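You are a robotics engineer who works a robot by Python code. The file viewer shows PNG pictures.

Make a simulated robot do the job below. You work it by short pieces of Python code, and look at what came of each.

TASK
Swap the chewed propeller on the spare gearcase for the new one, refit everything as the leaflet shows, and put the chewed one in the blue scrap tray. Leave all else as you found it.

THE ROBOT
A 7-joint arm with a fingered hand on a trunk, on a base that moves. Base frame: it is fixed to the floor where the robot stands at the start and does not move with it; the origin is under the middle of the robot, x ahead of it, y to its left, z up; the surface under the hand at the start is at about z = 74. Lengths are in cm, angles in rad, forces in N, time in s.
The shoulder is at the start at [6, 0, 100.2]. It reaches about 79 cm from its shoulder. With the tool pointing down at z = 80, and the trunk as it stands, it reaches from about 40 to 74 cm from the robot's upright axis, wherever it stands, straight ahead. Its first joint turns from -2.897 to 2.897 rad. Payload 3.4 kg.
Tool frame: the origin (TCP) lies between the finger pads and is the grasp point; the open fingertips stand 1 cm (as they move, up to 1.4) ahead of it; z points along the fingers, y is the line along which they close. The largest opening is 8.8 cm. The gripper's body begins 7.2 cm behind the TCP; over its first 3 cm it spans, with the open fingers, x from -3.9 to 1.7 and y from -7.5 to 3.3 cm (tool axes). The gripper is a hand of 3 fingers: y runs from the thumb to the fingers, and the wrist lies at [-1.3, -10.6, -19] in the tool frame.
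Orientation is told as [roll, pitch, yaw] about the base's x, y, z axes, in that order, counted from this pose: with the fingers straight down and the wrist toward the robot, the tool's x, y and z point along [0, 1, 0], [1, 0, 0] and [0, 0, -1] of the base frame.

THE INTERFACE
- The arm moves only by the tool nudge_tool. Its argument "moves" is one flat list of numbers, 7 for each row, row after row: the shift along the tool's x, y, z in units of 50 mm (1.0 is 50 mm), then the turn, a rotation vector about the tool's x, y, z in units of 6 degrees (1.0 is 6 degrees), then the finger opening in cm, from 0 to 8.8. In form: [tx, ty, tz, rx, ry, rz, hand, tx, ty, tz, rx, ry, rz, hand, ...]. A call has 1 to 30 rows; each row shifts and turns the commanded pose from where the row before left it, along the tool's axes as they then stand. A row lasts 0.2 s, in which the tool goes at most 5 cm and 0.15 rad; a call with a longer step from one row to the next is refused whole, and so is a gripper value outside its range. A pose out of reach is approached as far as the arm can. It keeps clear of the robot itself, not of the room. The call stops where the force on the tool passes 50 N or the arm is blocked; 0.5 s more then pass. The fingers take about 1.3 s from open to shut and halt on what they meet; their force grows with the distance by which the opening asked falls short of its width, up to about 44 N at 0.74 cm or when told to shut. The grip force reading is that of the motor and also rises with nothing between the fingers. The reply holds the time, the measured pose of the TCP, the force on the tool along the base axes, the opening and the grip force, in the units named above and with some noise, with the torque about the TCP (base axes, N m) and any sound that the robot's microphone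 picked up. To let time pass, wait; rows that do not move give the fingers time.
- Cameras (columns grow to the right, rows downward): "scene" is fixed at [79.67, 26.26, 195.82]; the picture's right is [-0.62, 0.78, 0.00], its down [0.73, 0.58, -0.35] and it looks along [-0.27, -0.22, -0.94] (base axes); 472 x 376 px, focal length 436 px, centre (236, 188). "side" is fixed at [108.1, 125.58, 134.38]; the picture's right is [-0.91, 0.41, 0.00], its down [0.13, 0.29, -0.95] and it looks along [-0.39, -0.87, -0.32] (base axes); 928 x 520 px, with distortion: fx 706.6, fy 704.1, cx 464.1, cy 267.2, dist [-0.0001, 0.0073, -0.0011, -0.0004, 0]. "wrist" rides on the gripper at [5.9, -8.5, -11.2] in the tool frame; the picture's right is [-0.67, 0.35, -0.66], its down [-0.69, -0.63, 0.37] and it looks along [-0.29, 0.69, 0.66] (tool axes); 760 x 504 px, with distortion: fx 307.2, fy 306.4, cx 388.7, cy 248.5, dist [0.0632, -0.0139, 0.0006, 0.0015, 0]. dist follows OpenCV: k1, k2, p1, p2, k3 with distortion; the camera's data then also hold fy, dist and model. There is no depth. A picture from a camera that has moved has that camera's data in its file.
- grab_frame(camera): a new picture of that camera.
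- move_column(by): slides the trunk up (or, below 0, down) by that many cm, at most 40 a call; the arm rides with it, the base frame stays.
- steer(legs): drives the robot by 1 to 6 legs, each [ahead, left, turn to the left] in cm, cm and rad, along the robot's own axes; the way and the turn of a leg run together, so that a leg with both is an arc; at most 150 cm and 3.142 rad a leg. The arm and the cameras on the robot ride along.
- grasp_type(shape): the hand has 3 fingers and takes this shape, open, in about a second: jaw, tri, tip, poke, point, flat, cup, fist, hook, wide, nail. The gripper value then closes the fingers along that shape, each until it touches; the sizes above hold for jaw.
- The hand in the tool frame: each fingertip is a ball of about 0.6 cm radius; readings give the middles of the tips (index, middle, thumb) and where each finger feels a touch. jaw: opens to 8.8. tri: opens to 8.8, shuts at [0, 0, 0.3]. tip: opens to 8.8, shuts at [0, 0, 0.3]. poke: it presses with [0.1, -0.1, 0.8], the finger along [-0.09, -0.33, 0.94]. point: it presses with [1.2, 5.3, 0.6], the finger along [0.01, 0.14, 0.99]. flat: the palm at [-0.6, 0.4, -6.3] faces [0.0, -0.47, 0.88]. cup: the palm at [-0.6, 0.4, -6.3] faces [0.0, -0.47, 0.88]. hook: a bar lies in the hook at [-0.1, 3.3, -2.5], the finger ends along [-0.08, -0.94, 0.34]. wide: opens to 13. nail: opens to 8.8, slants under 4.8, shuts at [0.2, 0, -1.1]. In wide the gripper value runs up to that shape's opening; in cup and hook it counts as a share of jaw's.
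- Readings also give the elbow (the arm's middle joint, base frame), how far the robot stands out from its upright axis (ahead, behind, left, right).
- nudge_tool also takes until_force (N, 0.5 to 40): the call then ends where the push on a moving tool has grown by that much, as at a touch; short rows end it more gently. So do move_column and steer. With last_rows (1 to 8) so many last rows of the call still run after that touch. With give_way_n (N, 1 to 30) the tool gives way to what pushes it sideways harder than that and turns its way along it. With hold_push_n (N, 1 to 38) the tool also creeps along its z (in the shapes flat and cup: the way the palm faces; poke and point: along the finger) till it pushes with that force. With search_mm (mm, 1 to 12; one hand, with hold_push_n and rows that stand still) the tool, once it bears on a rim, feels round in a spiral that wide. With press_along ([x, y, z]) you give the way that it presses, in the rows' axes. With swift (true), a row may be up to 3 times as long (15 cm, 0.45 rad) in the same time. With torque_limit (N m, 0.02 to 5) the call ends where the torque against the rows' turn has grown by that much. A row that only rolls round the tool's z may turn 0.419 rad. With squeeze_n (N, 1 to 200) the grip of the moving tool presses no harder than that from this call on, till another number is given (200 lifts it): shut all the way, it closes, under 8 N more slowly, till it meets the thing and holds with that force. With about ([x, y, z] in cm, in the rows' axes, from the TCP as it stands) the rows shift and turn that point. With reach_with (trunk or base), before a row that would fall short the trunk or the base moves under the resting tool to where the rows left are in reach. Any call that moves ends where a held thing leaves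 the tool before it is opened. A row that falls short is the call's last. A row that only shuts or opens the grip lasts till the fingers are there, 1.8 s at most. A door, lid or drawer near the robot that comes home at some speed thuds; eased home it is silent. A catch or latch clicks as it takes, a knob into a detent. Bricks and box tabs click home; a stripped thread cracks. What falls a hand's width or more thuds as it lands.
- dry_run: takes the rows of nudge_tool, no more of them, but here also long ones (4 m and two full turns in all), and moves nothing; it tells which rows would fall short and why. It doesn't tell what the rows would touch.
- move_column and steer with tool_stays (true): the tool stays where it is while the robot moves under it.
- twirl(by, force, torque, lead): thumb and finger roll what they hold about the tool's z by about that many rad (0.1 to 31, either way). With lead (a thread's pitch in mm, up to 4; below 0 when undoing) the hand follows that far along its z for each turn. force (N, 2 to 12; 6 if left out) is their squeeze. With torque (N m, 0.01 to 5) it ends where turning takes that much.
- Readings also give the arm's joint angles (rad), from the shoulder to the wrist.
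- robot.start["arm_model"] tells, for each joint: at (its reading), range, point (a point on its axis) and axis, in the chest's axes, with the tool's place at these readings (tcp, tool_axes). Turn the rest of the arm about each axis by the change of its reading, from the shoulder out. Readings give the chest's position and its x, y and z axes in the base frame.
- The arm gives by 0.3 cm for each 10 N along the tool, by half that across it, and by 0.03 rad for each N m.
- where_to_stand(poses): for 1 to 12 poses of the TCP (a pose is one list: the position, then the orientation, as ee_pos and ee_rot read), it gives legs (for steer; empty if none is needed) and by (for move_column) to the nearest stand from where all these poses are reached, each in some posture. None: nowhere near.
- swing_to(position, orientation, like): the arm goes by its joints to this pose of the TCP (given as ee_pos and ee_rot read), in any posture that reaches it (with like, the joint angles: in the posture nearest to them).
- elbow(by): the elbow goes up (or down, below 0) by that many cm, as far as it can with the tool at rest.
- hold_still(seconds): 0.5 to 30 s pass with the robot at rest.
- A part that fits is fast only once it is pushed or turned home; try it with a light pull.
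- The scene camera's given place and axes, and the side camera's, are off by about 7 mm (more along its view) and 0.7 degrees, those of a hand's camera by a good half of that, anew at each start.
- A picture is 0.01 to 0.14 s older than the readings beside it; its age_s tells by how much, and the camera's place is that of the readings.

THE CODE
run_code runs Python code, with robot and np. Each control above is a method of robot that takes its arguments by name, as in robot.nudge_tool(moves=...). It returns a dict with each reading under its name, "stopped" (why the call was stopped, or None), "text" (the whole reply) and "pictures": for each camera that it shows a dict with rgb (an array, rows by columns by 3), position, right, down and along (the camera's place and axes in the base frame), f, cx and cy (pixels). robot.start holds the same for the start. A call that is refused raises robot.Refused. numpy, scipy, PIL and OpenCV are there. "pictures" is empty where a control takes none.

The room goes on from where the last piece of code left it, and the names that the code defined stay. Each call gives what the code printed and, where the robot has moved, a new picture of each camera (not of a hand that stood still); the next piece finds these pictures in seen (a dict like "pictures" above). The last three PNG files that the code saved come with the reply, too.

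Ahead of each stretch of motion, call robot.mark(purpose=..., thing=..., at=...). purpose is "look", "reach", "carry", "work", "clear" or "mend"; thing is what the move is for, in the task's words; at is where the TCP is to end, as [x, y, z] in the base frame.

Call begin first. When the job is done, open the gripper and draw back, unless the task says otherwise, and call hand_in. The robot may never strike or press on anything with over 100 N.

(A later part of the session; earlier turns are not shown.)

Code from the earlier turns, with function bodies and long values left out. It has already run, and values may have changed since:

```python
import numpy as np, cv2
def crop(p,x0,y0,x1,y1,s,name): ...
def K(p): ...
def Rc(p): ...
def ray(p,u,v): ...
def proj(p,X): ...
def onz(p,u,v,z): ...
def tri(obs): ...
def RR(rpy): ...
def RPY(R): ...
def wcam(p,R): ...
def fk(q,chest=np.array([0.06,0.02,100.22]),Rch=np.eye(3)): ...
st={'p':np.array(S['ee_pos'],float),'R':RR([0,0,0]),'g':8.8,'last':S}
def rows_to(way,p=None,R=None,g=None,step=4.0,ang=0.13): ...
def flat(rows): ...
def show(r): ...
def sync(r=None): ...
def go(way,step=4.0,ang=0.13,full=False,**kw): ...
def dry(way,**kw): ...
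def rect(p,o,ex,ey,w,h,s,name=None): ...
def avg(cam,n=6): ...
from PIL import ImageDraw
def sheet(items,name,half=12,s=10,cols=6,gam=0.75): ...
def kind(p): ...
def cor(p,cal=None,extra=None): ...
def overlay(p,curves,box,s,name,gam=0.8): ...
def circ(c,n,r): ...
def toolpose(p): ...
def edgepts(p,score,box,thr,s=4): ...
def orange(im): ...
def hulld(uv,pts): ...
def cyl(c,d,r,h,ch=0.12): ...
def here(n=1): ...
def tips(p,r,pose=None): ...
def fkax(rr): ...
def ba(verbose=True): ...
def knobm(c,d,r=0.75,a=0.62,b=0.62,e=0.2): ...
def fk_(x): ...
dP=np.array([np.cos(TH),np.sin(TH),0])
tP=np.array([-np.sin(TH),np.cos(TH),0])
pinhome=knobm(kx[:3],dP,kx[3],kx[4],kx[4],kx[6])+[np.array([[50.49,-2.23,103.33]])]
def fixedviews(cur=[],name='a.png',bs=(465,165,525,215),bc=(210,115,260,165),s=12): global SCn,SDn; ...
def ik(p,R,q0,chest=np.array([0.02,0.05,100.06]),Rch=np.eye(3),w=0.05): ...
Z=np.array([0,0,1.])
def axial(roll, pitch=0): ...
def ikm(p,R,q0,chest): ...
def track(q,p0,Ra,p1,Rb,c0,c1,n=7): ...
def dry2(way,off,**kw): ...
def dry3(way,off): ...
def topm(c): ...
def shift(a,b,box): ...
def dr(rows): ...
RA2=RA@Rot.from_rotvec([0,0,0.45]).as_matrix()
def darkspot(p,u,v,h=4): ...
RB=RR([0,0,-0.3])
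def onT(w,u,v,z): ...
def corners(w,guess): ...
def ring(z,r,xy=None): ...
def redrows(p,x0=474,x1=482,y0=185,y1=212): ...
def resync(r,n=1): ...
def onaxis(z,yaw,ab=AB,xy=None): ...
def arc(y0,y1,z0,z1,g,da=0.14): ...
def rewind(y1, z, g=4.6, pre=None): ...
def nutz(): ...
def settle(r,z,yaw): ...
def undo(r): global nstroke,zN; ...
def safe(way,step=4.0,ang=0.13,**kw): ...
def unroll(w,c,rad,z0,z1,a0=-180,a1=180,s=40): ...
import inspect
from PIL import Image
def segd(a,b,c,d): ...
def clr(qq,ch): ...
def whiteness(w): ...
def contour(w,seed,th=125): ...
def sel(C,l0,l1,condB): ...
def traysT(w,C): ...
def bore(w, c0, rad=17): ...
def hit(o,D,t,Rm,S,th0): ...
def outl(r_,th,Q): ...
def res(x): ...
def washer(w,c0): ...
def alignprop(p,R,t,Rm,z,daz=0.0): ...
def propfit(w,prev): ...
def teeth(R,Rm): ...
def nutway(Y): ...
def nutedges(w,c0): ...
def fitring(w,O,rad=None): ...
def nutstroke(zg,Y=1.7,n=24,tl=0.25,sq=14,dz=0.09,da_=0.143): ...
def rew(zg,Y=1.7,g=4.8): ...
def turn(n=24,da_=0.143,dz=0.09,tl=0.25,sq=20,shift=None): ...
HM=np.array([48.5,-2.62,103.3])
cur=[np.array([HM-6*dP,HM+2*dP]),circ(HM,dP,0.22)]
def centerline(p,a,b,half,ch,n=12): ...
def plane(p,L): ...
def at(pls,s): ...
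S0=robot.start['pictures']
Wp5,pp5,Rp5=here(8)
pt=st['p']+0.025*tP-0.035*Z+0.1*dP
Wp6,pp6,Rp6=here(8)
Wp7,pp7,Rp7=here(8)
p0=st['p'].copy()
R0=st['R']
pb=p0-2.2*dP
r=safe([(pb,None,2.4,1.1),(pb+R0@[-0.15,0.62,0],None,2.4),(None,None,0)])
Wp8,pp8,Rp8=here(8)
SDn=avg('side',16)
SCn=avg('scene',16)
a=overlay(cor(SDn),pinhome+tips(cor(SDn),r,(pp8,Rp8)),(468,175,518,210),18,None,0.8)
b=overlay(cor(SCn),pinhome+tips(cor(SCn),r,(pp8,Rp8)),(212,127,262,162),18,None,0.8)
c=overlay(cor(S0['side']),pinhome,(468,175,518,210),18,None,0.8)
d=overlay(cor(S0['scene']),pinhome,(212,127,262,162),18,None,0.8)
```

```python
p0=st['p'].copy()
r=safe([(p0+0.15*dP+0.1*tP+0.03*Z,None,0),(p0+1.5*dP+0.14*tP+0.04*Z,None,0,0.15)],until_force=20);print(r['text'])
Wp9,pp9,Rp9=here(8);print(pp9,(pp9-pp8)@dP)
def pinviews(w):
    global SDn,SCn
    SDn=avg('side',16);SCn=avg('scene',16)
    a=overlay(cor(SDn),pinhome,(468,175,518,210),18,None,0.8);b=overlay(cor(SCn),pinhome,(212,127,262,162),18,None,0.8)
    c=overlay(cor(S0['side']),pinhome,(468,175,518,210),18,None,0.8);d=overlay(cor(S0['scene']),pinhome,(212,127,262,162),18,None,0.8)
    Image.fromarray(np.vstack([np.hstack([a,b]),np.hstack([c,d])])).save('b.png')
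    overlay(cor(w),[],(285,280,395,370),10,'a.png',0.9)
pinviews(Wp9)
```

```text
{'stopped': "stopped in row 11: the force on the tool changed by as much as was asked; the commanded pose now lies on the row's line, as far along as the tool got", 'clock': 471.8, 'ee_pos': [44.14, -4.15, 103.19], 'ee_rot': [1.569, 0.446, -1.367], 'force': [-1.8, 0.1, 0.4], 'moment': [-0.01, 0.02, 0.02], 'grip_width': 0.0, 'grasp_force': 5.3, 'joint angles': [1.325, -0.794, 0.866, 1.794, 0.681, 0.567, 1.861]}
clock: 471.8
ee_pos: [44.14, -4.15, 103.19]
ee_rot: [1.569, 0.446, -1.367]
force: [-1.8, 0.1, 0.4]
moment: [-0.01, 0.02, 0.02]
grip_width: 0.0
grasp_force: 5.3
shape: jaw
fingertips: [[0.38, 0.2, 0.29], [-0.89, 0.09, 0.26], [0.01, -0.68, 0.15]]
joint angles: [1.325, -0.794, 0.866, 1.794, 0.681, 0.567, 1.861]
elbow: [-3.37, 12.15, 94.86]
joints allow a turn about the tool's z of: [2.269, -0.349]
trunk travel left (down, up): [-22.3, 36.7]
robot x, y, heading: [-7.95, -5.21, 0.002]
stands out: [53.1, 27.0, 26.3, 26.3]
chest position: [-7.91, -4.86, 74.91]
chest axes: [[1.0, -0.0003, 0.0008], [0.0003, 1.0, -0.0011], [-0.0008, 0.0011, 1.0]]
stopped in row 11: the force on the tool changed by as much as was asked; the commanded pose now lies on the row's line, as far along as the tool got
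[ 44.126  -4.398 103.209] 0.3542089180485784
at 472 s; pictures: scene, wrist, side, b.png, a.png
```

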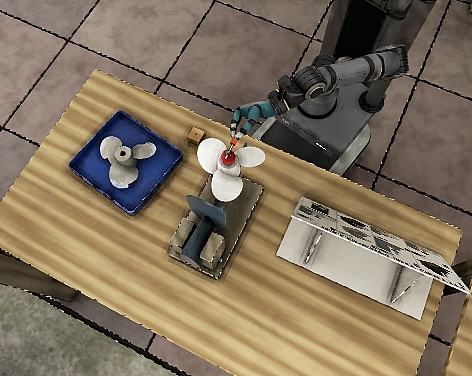

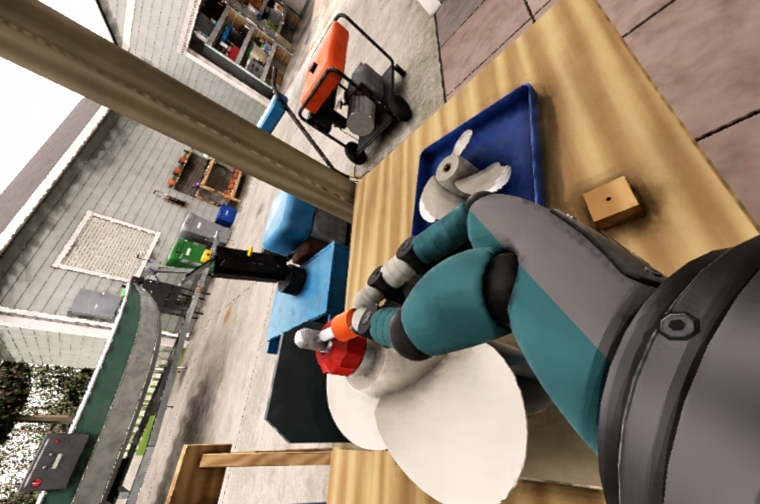

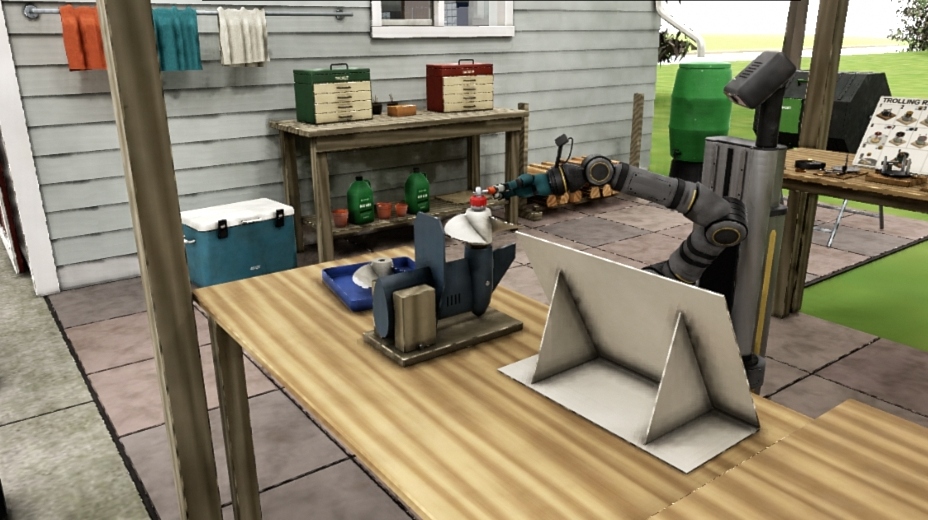

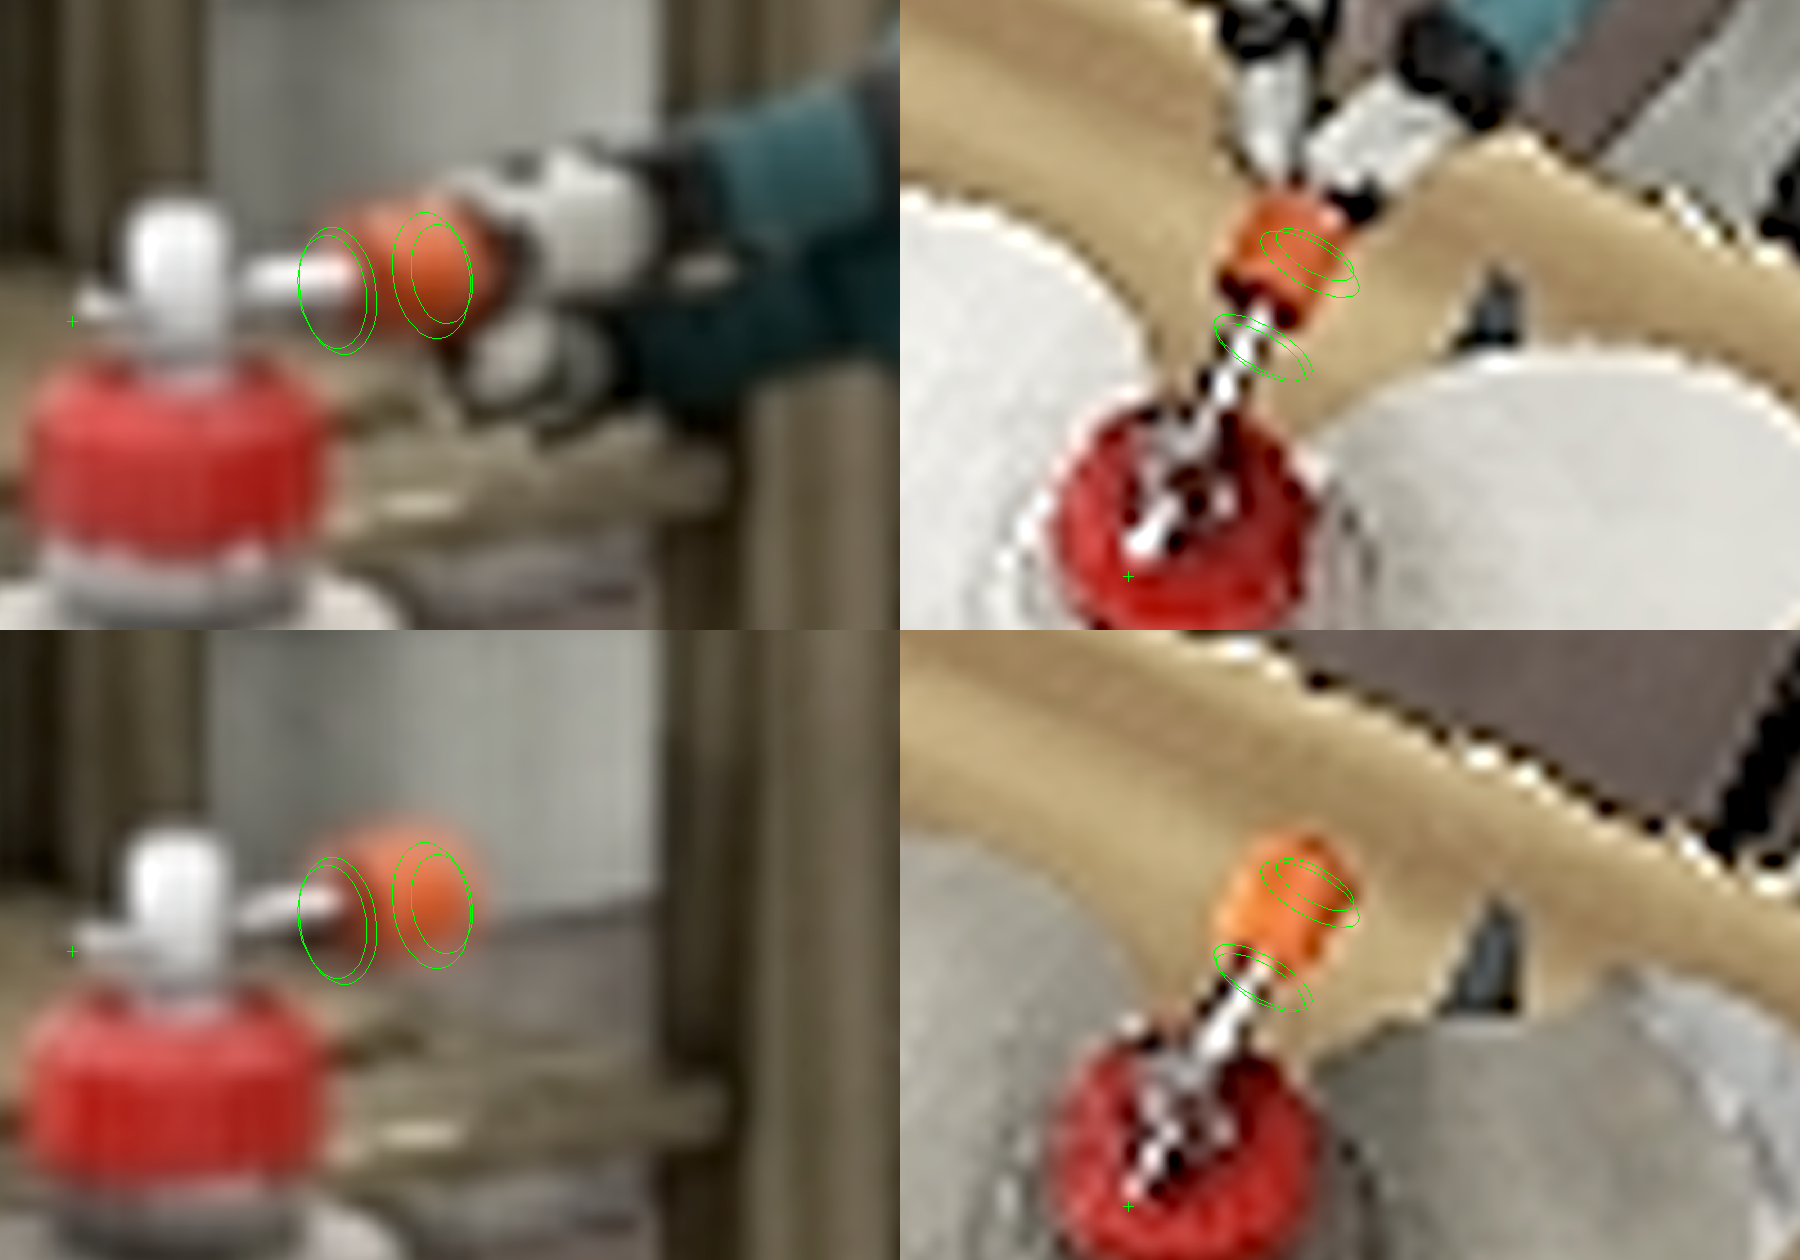

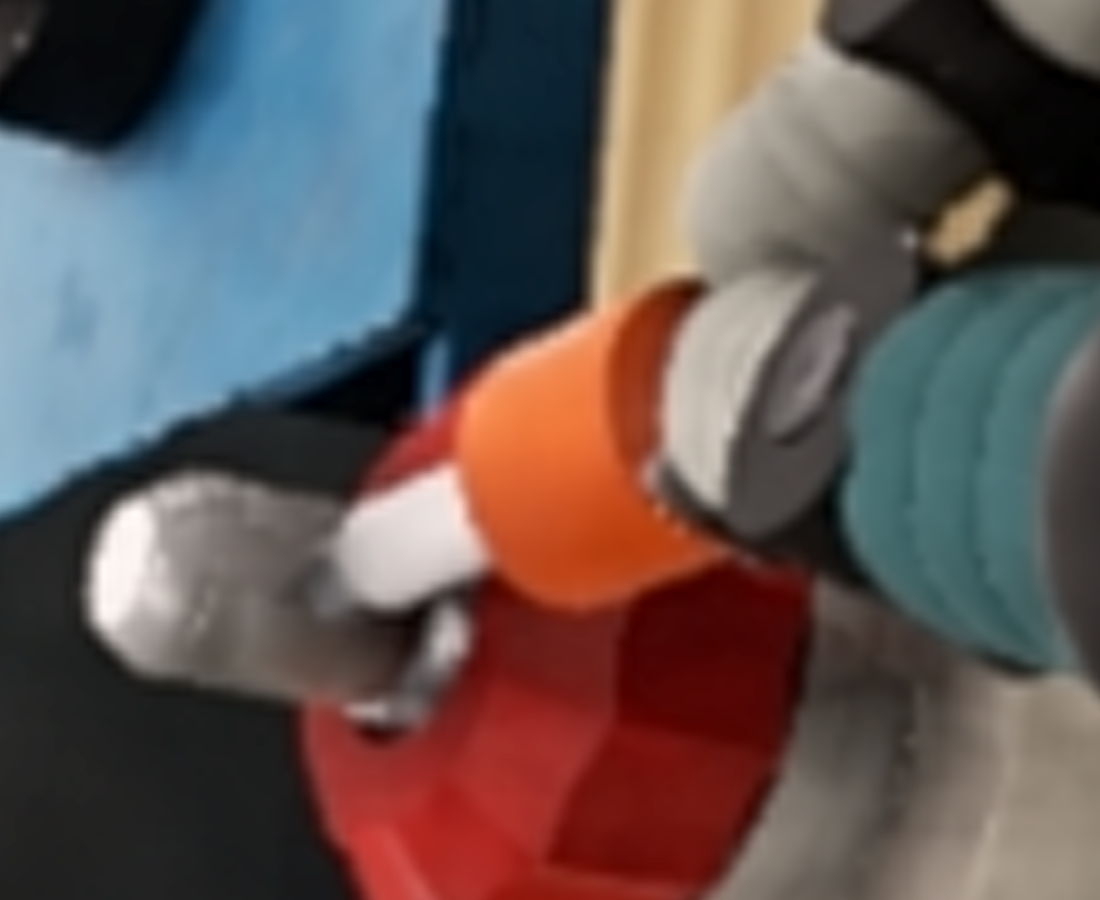

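```python
ims=[];lab=[]
for k in range(0,9):
    n='W%d'%k
    if n in globals():
        w=globals()[n]
        if not isinstance(w,dict) or 'rgb' not in w: continue
        cw=cor(w);uv=proj(cw,np.array([HM-0.8*dP]))[0];dist=np.linalg.norm(cw['position']-HM);h=3.6*307/dist
        im=overlay(cw,[],(uv[0]-h,uv[1]-h,uv[0]+h,uv[1]+h),460/(2*h),None,0.8).resize((460,460));ImageDraw.Draw(im).text((5,5),n+' '+str(toolpose(w)[0].round(1)),fill=(0,255,0));ims.append(np.array(im))
while len(ims)%4: ims.append(np.zeros((460,460,3),np.uint8))
Image.fromarray(np.vstack([np.hstack(ims[i:i+4]) for i in range(0,len(ims),4)])).save('a.png')
```

```text
at 472 s; pictures: a.png
```

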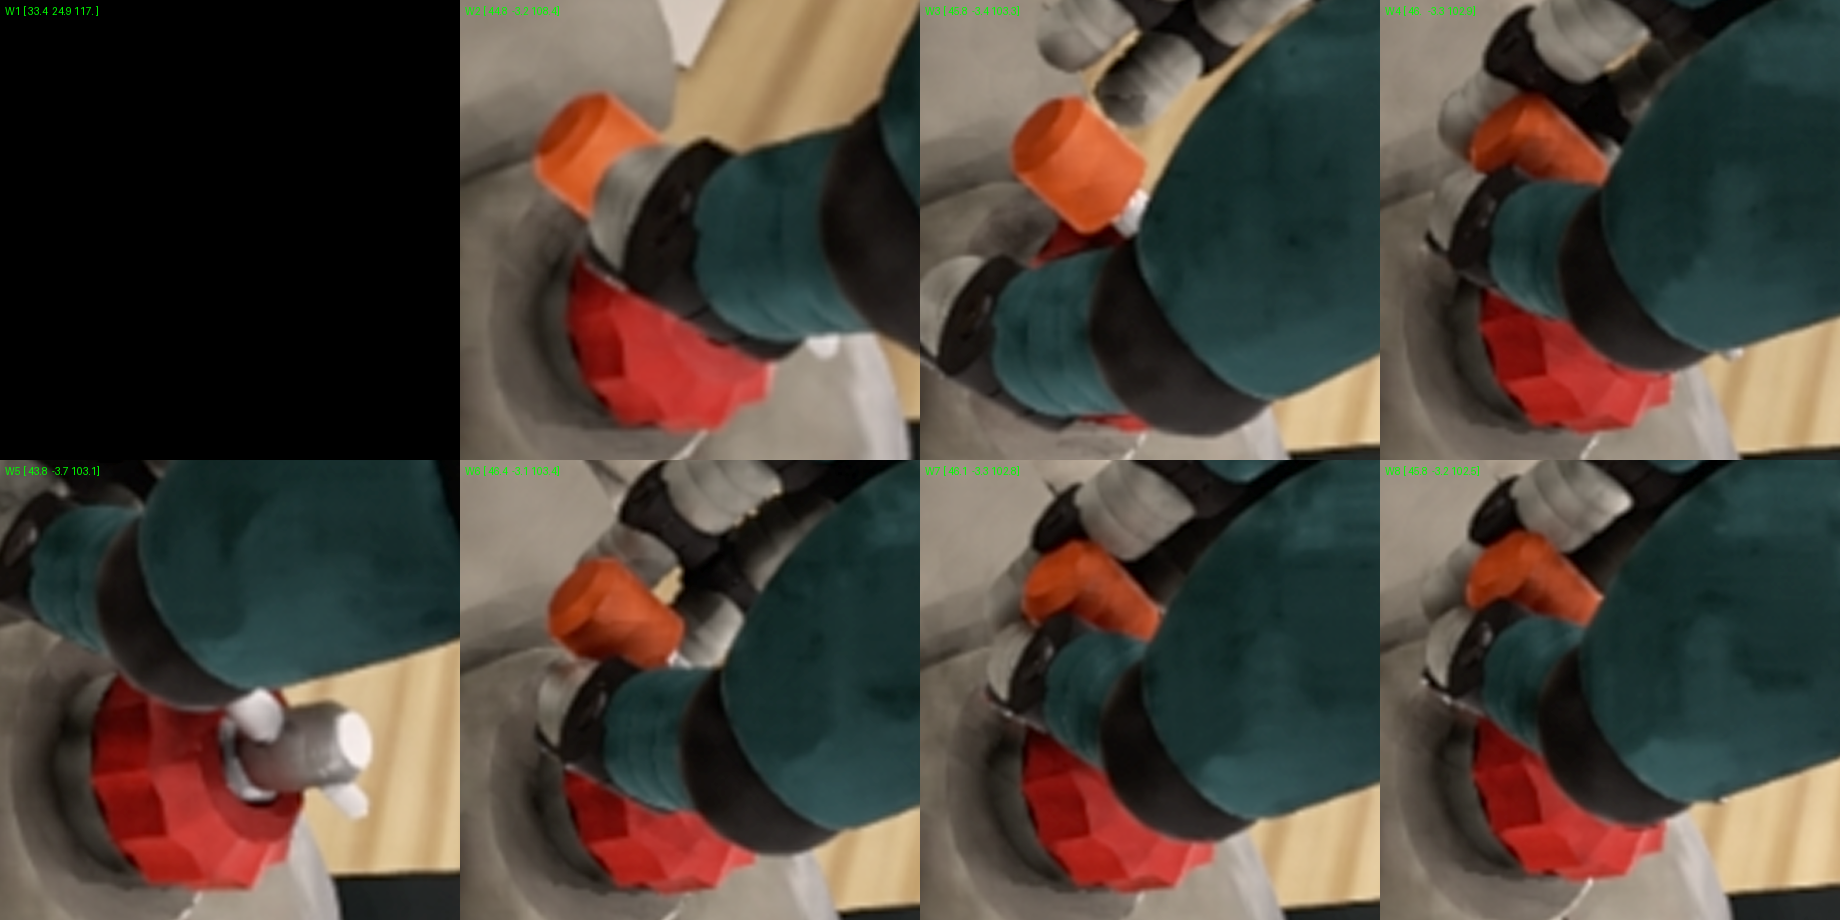

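```python
p0=st['p'].copy()
r=safe([(p0+0.15*dP+0.14*tP+0.02*Z,None,0),(p0+2.0*dP+0.16*tP+0.02*Z,None,0,0.16)],until_force=28);print(r['text'])
Wp10,pp10,Rp10=here(8);print(pp10,(pp10-pp8)@dP)
pinviews(Wp10)
```

```text
{'stopped': None, 'clock': 474.8, 'ee_pos': [43.94, -4.47, 100.99], 'ee_rot': [1.567, 0.445, -1.369], 'force': [-0.5, 0.2, -0.5], 'moment': [0.02, 0.02, 0.03], 'grip_width': 0.0, 'grasp_force': 19.7, 'joint angles': [1.288, -0.81, 0.873, 1.878, 0.695, 0.506, 1.847]}
clock: 474.8
ee_pos: [43.94, -4.47, 100.99]
ee_rot: [1.567, 0.445, -1.369]
force: [-0.5, 0.2, -0.5]
moment: [0.02, 0.02, 0.03]
grip_width: 0.0
grasp_force: 19.7
shape: jaw
fingertips: [[0.43, -0.16, 0.19], [-0.77, 0.08, 0.24], [-0.19, -0.01, 0.05]]
joint angles: [1.288, -0.81, 0.873, 1.878, 0.695, 0.506, 1.847]
elbow: [-4.06, 12.45, 94.49]
joints allow a turn about the tool's z of: [2.443, -0.175]
trunk travel left (down, up): [-22.3, 36.7]
robot x, y, heading: [-7.98, -5.21, 0.002]
stands out: [52.8, 27.0, 26.3, 26.3]
chest position: [-7.94, -4.88, 74.91]
chest axes: [[1.0, -0.0003, 0.0006], [0.0003, 1.0, -0.0009], [-0.0006, 0.0009, 1.0]]
[ 44.033  -4.444 101.054] 0.25379478594559424
at 475 s; pictures: scene, wrist, side, b.png, a.png
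```

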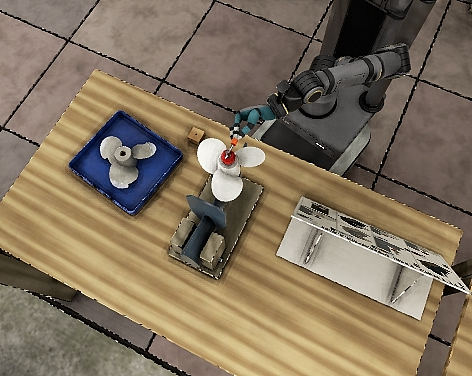

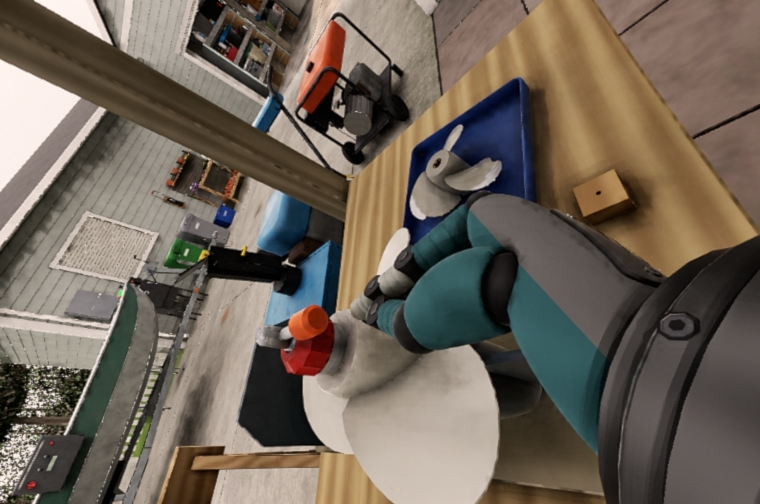

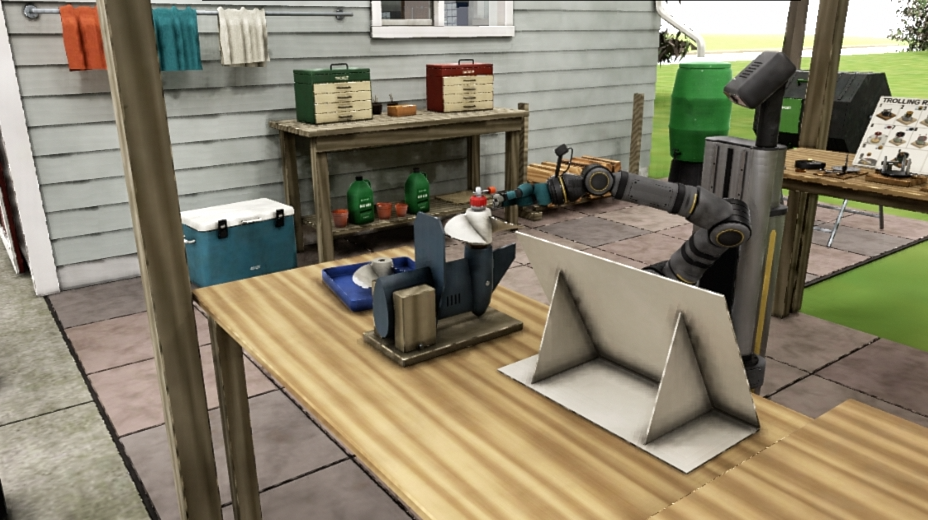

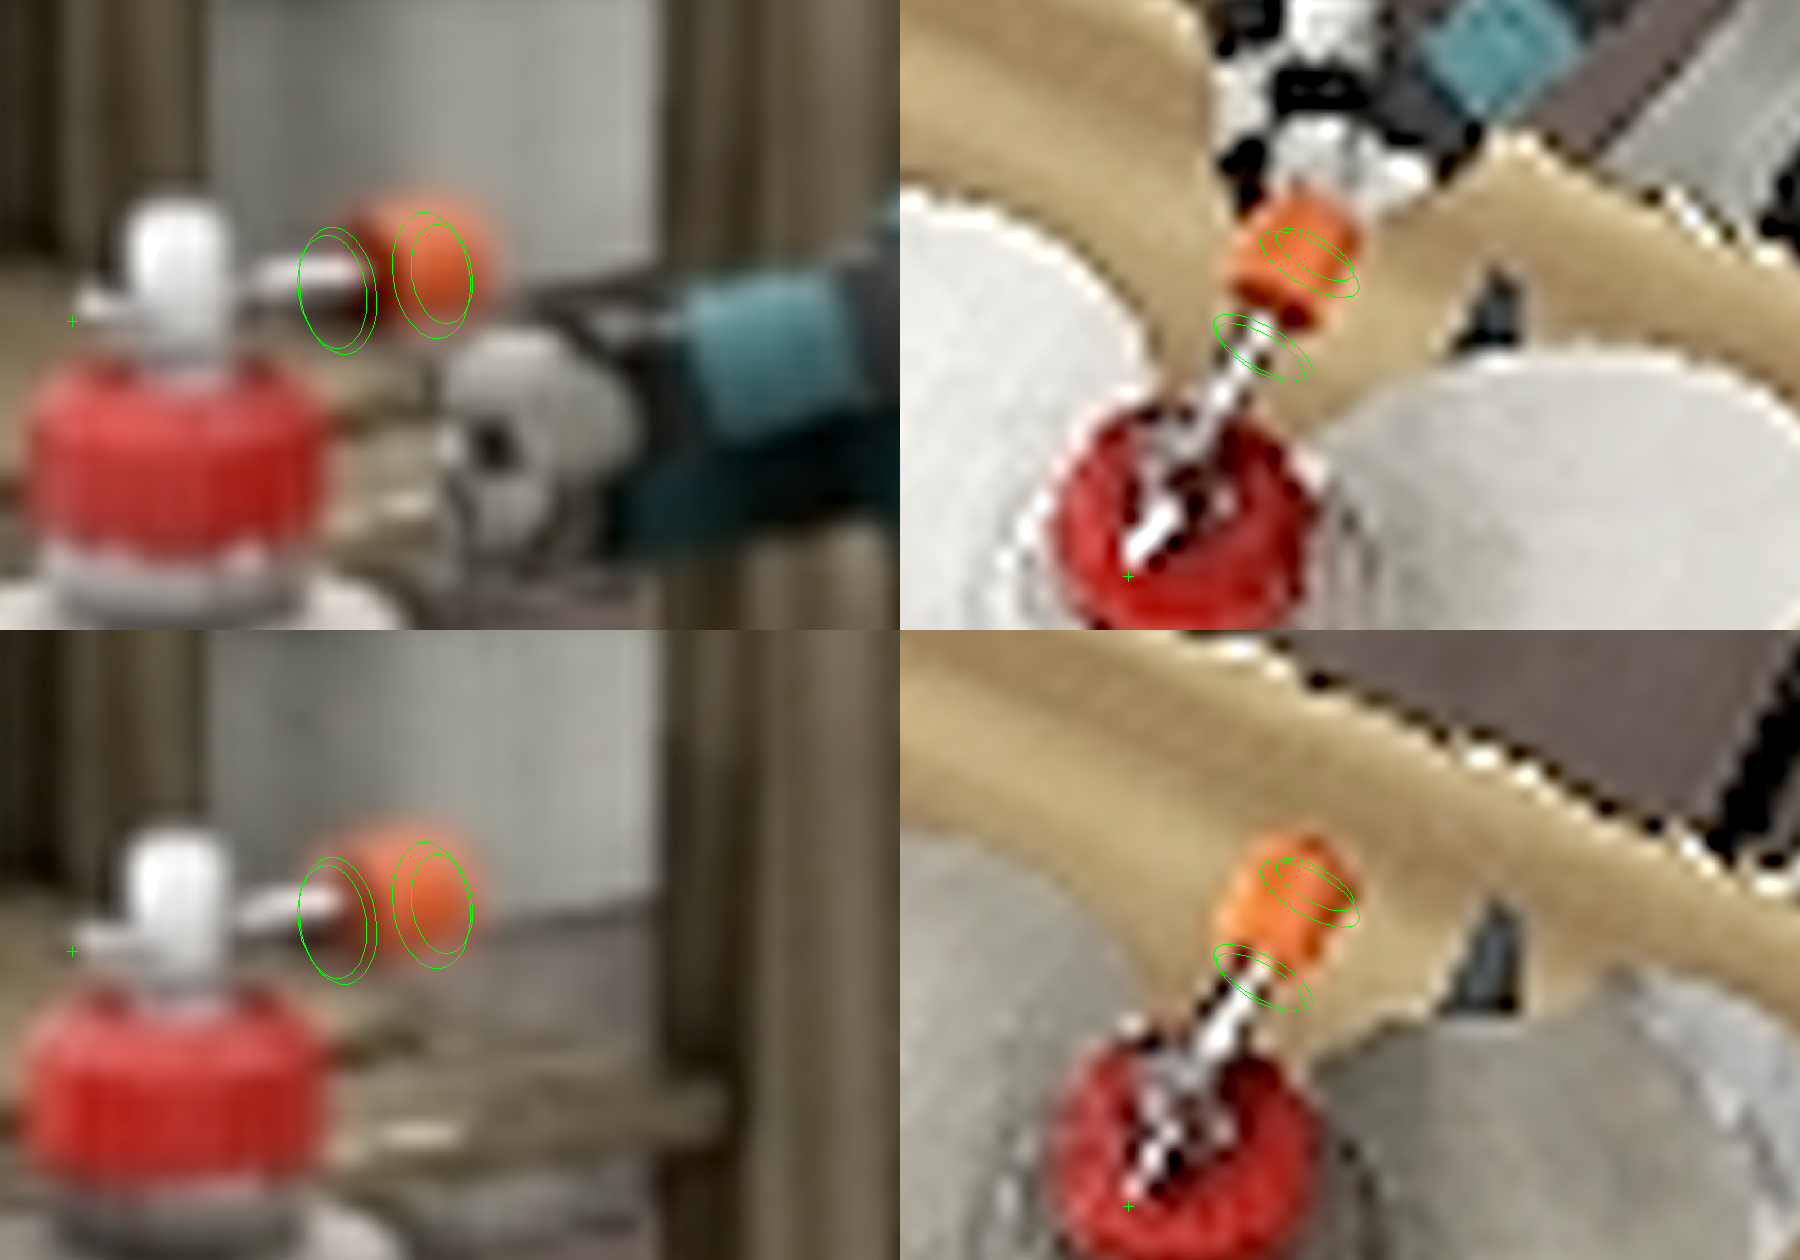

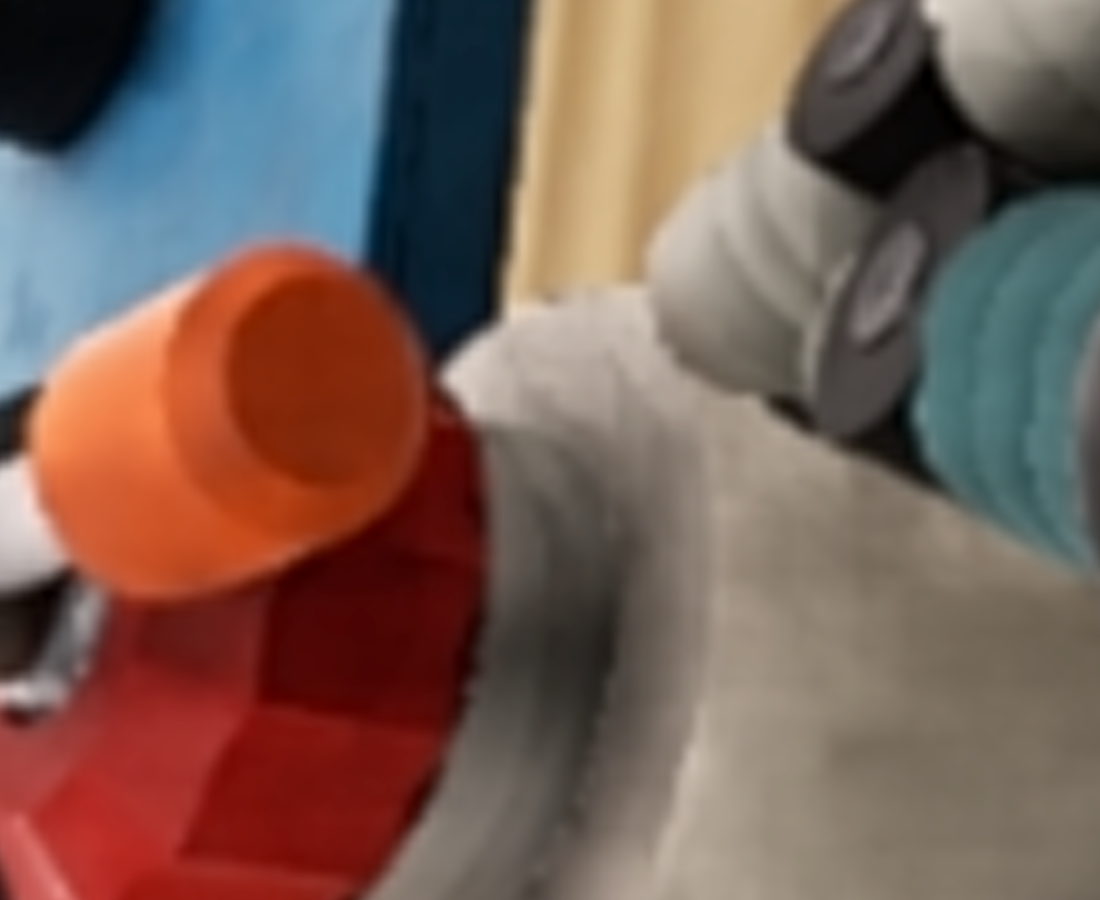

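```python
print(st['p'],RPY(st['R']),p0,dP,tP,Z)
rows=rows_to([(p0+0.15*dP+0.14*tP+0.02*Z,None,0),(p0+2.0*dP+0.16*tP+0.02*Z,None,0,0.16)],p=p0)[0];print(np.round(rows,3))
print({k:v for k,v in r.items() if k not in('pictures','text')})
print(robot.dry_run(moves=[0,0,0,0,0,0,0])['text'])
```

```text
[ 46.063  -3.577 103.21 ] [ 1.569  0.446 -1.367] [ 44.14  -4.15 103.19] [0.978 0.208 0.   ] [-0.208  0.978  0.   ] [0. 0. 1.]
[[-0.026  0.016 -0.028  0.     0.     0.     0.   ]
 [-0.028  0.013 -0.     0.     0.     0.     0.   ]
 [-0.028  0.013 -0.     0.     0.     0.     0.   ]
 [-0.028  0.013 -0.     0.     0.     0.     0.   ]
 [-0.028  0.013 -0.     0.     0.     0.     0.   ]
 [-0.028  0.013 -0.     0.     0.     0.     0.   ]
 [-0.028  0.013 -0.     0.     0.     0.     0.   ]
 [-0.028  0.013 -0.     0.     0.     0.     0.   ]
 [-0.028  0.013 -0.     0.     0.     0.     0.   ]
 [-0.028  0.013 -0.     0.     0.     0.     0.   ]
 [-0.028  0.013 -0.     0.     0.     0.     0.   ]
 [-0.028  0.013 -0.     0.     0.     0.     0.   ]
 [-0.028  0.013 -0.     0.     0.     0.     0.   ]]
{'stopped': None, 'clock': 474.8, 'ee_pos': [43.94, -4.47, 100.99], 'ee_rot': [1.567, 0.445, -1.369], 'force': [-0.5, 0.2, -0.5], 'moment': [0.02, 0.02, 0.03], 'grip_width': 0.0, 'grasp_force': 19.7, 'shape': 'jaw', 'fingertips': [[0.43, -0.16, 0.19], [-0.77, 0.08, 0.24], [-0.19, -0.01, 0.05]], 'joint angles': [1.288, -0.81, 0.873, 1.878, 0.695, 0.506, 1.847], 'elbow': [-4.06, 12.45, 94.49], "joints allow a turn about the tool's z of": [2.443, -0.175], 'trunk travel left (down, up)': [-22.3, 36.7], 'robot x, y, heading': [-7.98, -5.21, 0.002], 'stands out': [52.8, 27.0, 26.3, 26.3], 'chest position': [-7.94, -4.88, 74.91], 'chest axes': [[1.0, -0.0003, 0.0006], [0.0003, 1.0, -0.0009], [-0.0006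, 0.0009, 1.0]]}
every row is in reach
fingertips at the last pose, as now bent (base frame): [[44.1, -4.3, 101.5], [44.2, -4.1, 100.3], [43.9, -4.3, 100.9]]
at 475 s; pictures: scene, wrist, side
```

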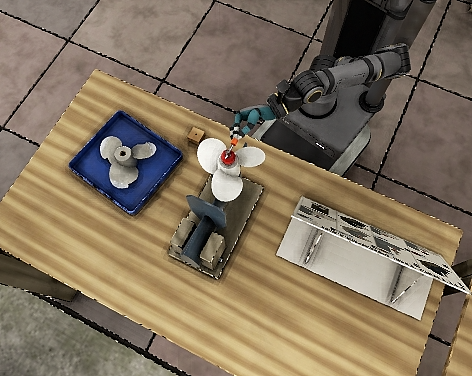

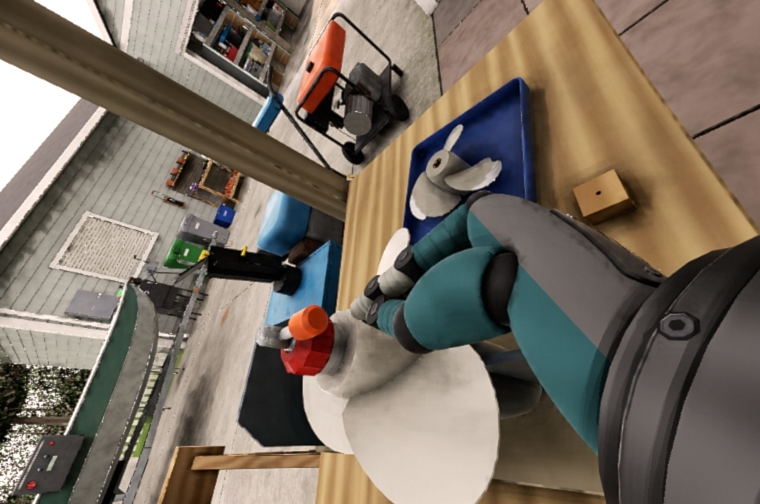

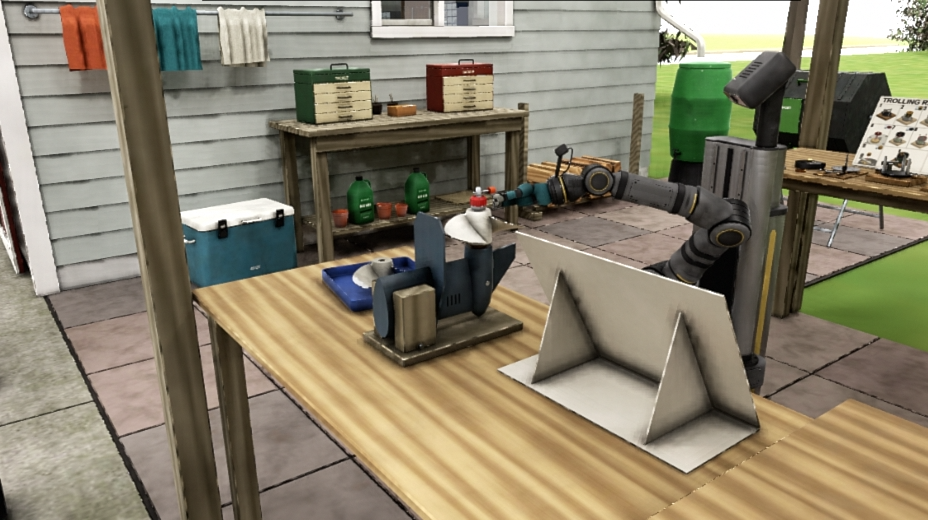

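```python
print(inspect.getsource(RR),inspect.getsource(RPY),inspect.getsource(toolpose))
R0=np.array([[0,1,0],[1,0,0],[0,0,-1.]])
assert np.abs(RR([1.571,0.45,-1.361])-RA2).max()<0.01 and np.abs(RR([0,0,-0.3])-RB).max()<0.01
Wq,pq,Rq=here(6);st['p']=(pq+np.array(r['ee_pos']))/2;st['R']=RR(r['ee_rot']);st['g']=0
o,d=ray(cor(Wq),317.2,317.8)
for s_ in (-3.3,-3.5,-3.7):
    X=o+d*((HM+s_*dP-o)@dP)/(d@dP);print(s_,(X-HM)@tP,X[2])
tg=(pp6+np.array([44.87,-3.65,103.55]))/2-1.35*dP-0.03*Z;X=tg+st['R']@[-0.18,-0.03,0.2]-HM;print(tg,X@dP,X@tP,X[2])
robot.mark(purpose='mend',thing='cross pin',at=list(tg))
way=[(tg-0.1*dP-1.2*Z,None,0),(tg,None,0)]
print(np.round(rows_to(way,step=1.3)[0],2))
r=safe(way,step=1.3,until_force=4)
Wp11,pp11,Rp11=here(8);print(pp11,r['fingertips'])
pinviews(Wp11)
```

```text
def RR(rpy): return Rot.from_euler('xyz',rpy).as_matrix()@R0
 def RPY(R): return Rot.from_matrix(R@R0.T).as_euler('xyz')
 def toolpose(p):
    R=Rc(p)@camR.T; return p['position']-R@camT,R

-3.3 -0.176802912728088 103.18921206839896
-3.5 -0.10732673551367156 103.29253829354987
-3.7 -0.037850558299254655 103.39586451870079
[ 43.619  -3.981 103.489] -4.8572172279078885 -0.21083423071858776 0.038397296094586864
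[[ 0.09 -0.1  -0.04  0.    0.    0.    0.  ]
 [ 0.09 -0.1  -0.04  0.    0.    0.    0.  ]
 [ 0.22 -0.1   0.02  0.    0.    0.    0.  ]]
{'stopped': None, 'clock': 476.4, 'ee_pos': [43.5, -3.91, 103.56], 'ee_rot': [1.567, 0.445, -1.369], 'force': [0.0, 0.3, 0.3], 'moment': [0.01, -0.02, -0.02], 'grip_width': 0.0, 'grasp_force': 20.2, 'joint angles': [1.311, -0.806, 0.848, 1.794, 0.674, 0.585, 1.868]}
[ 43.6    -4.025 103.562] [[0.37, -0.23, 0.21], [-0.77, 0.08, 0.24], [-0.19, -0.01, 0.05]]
at 476 s; pictures: scene, wrist, side, b.png, a.png
```

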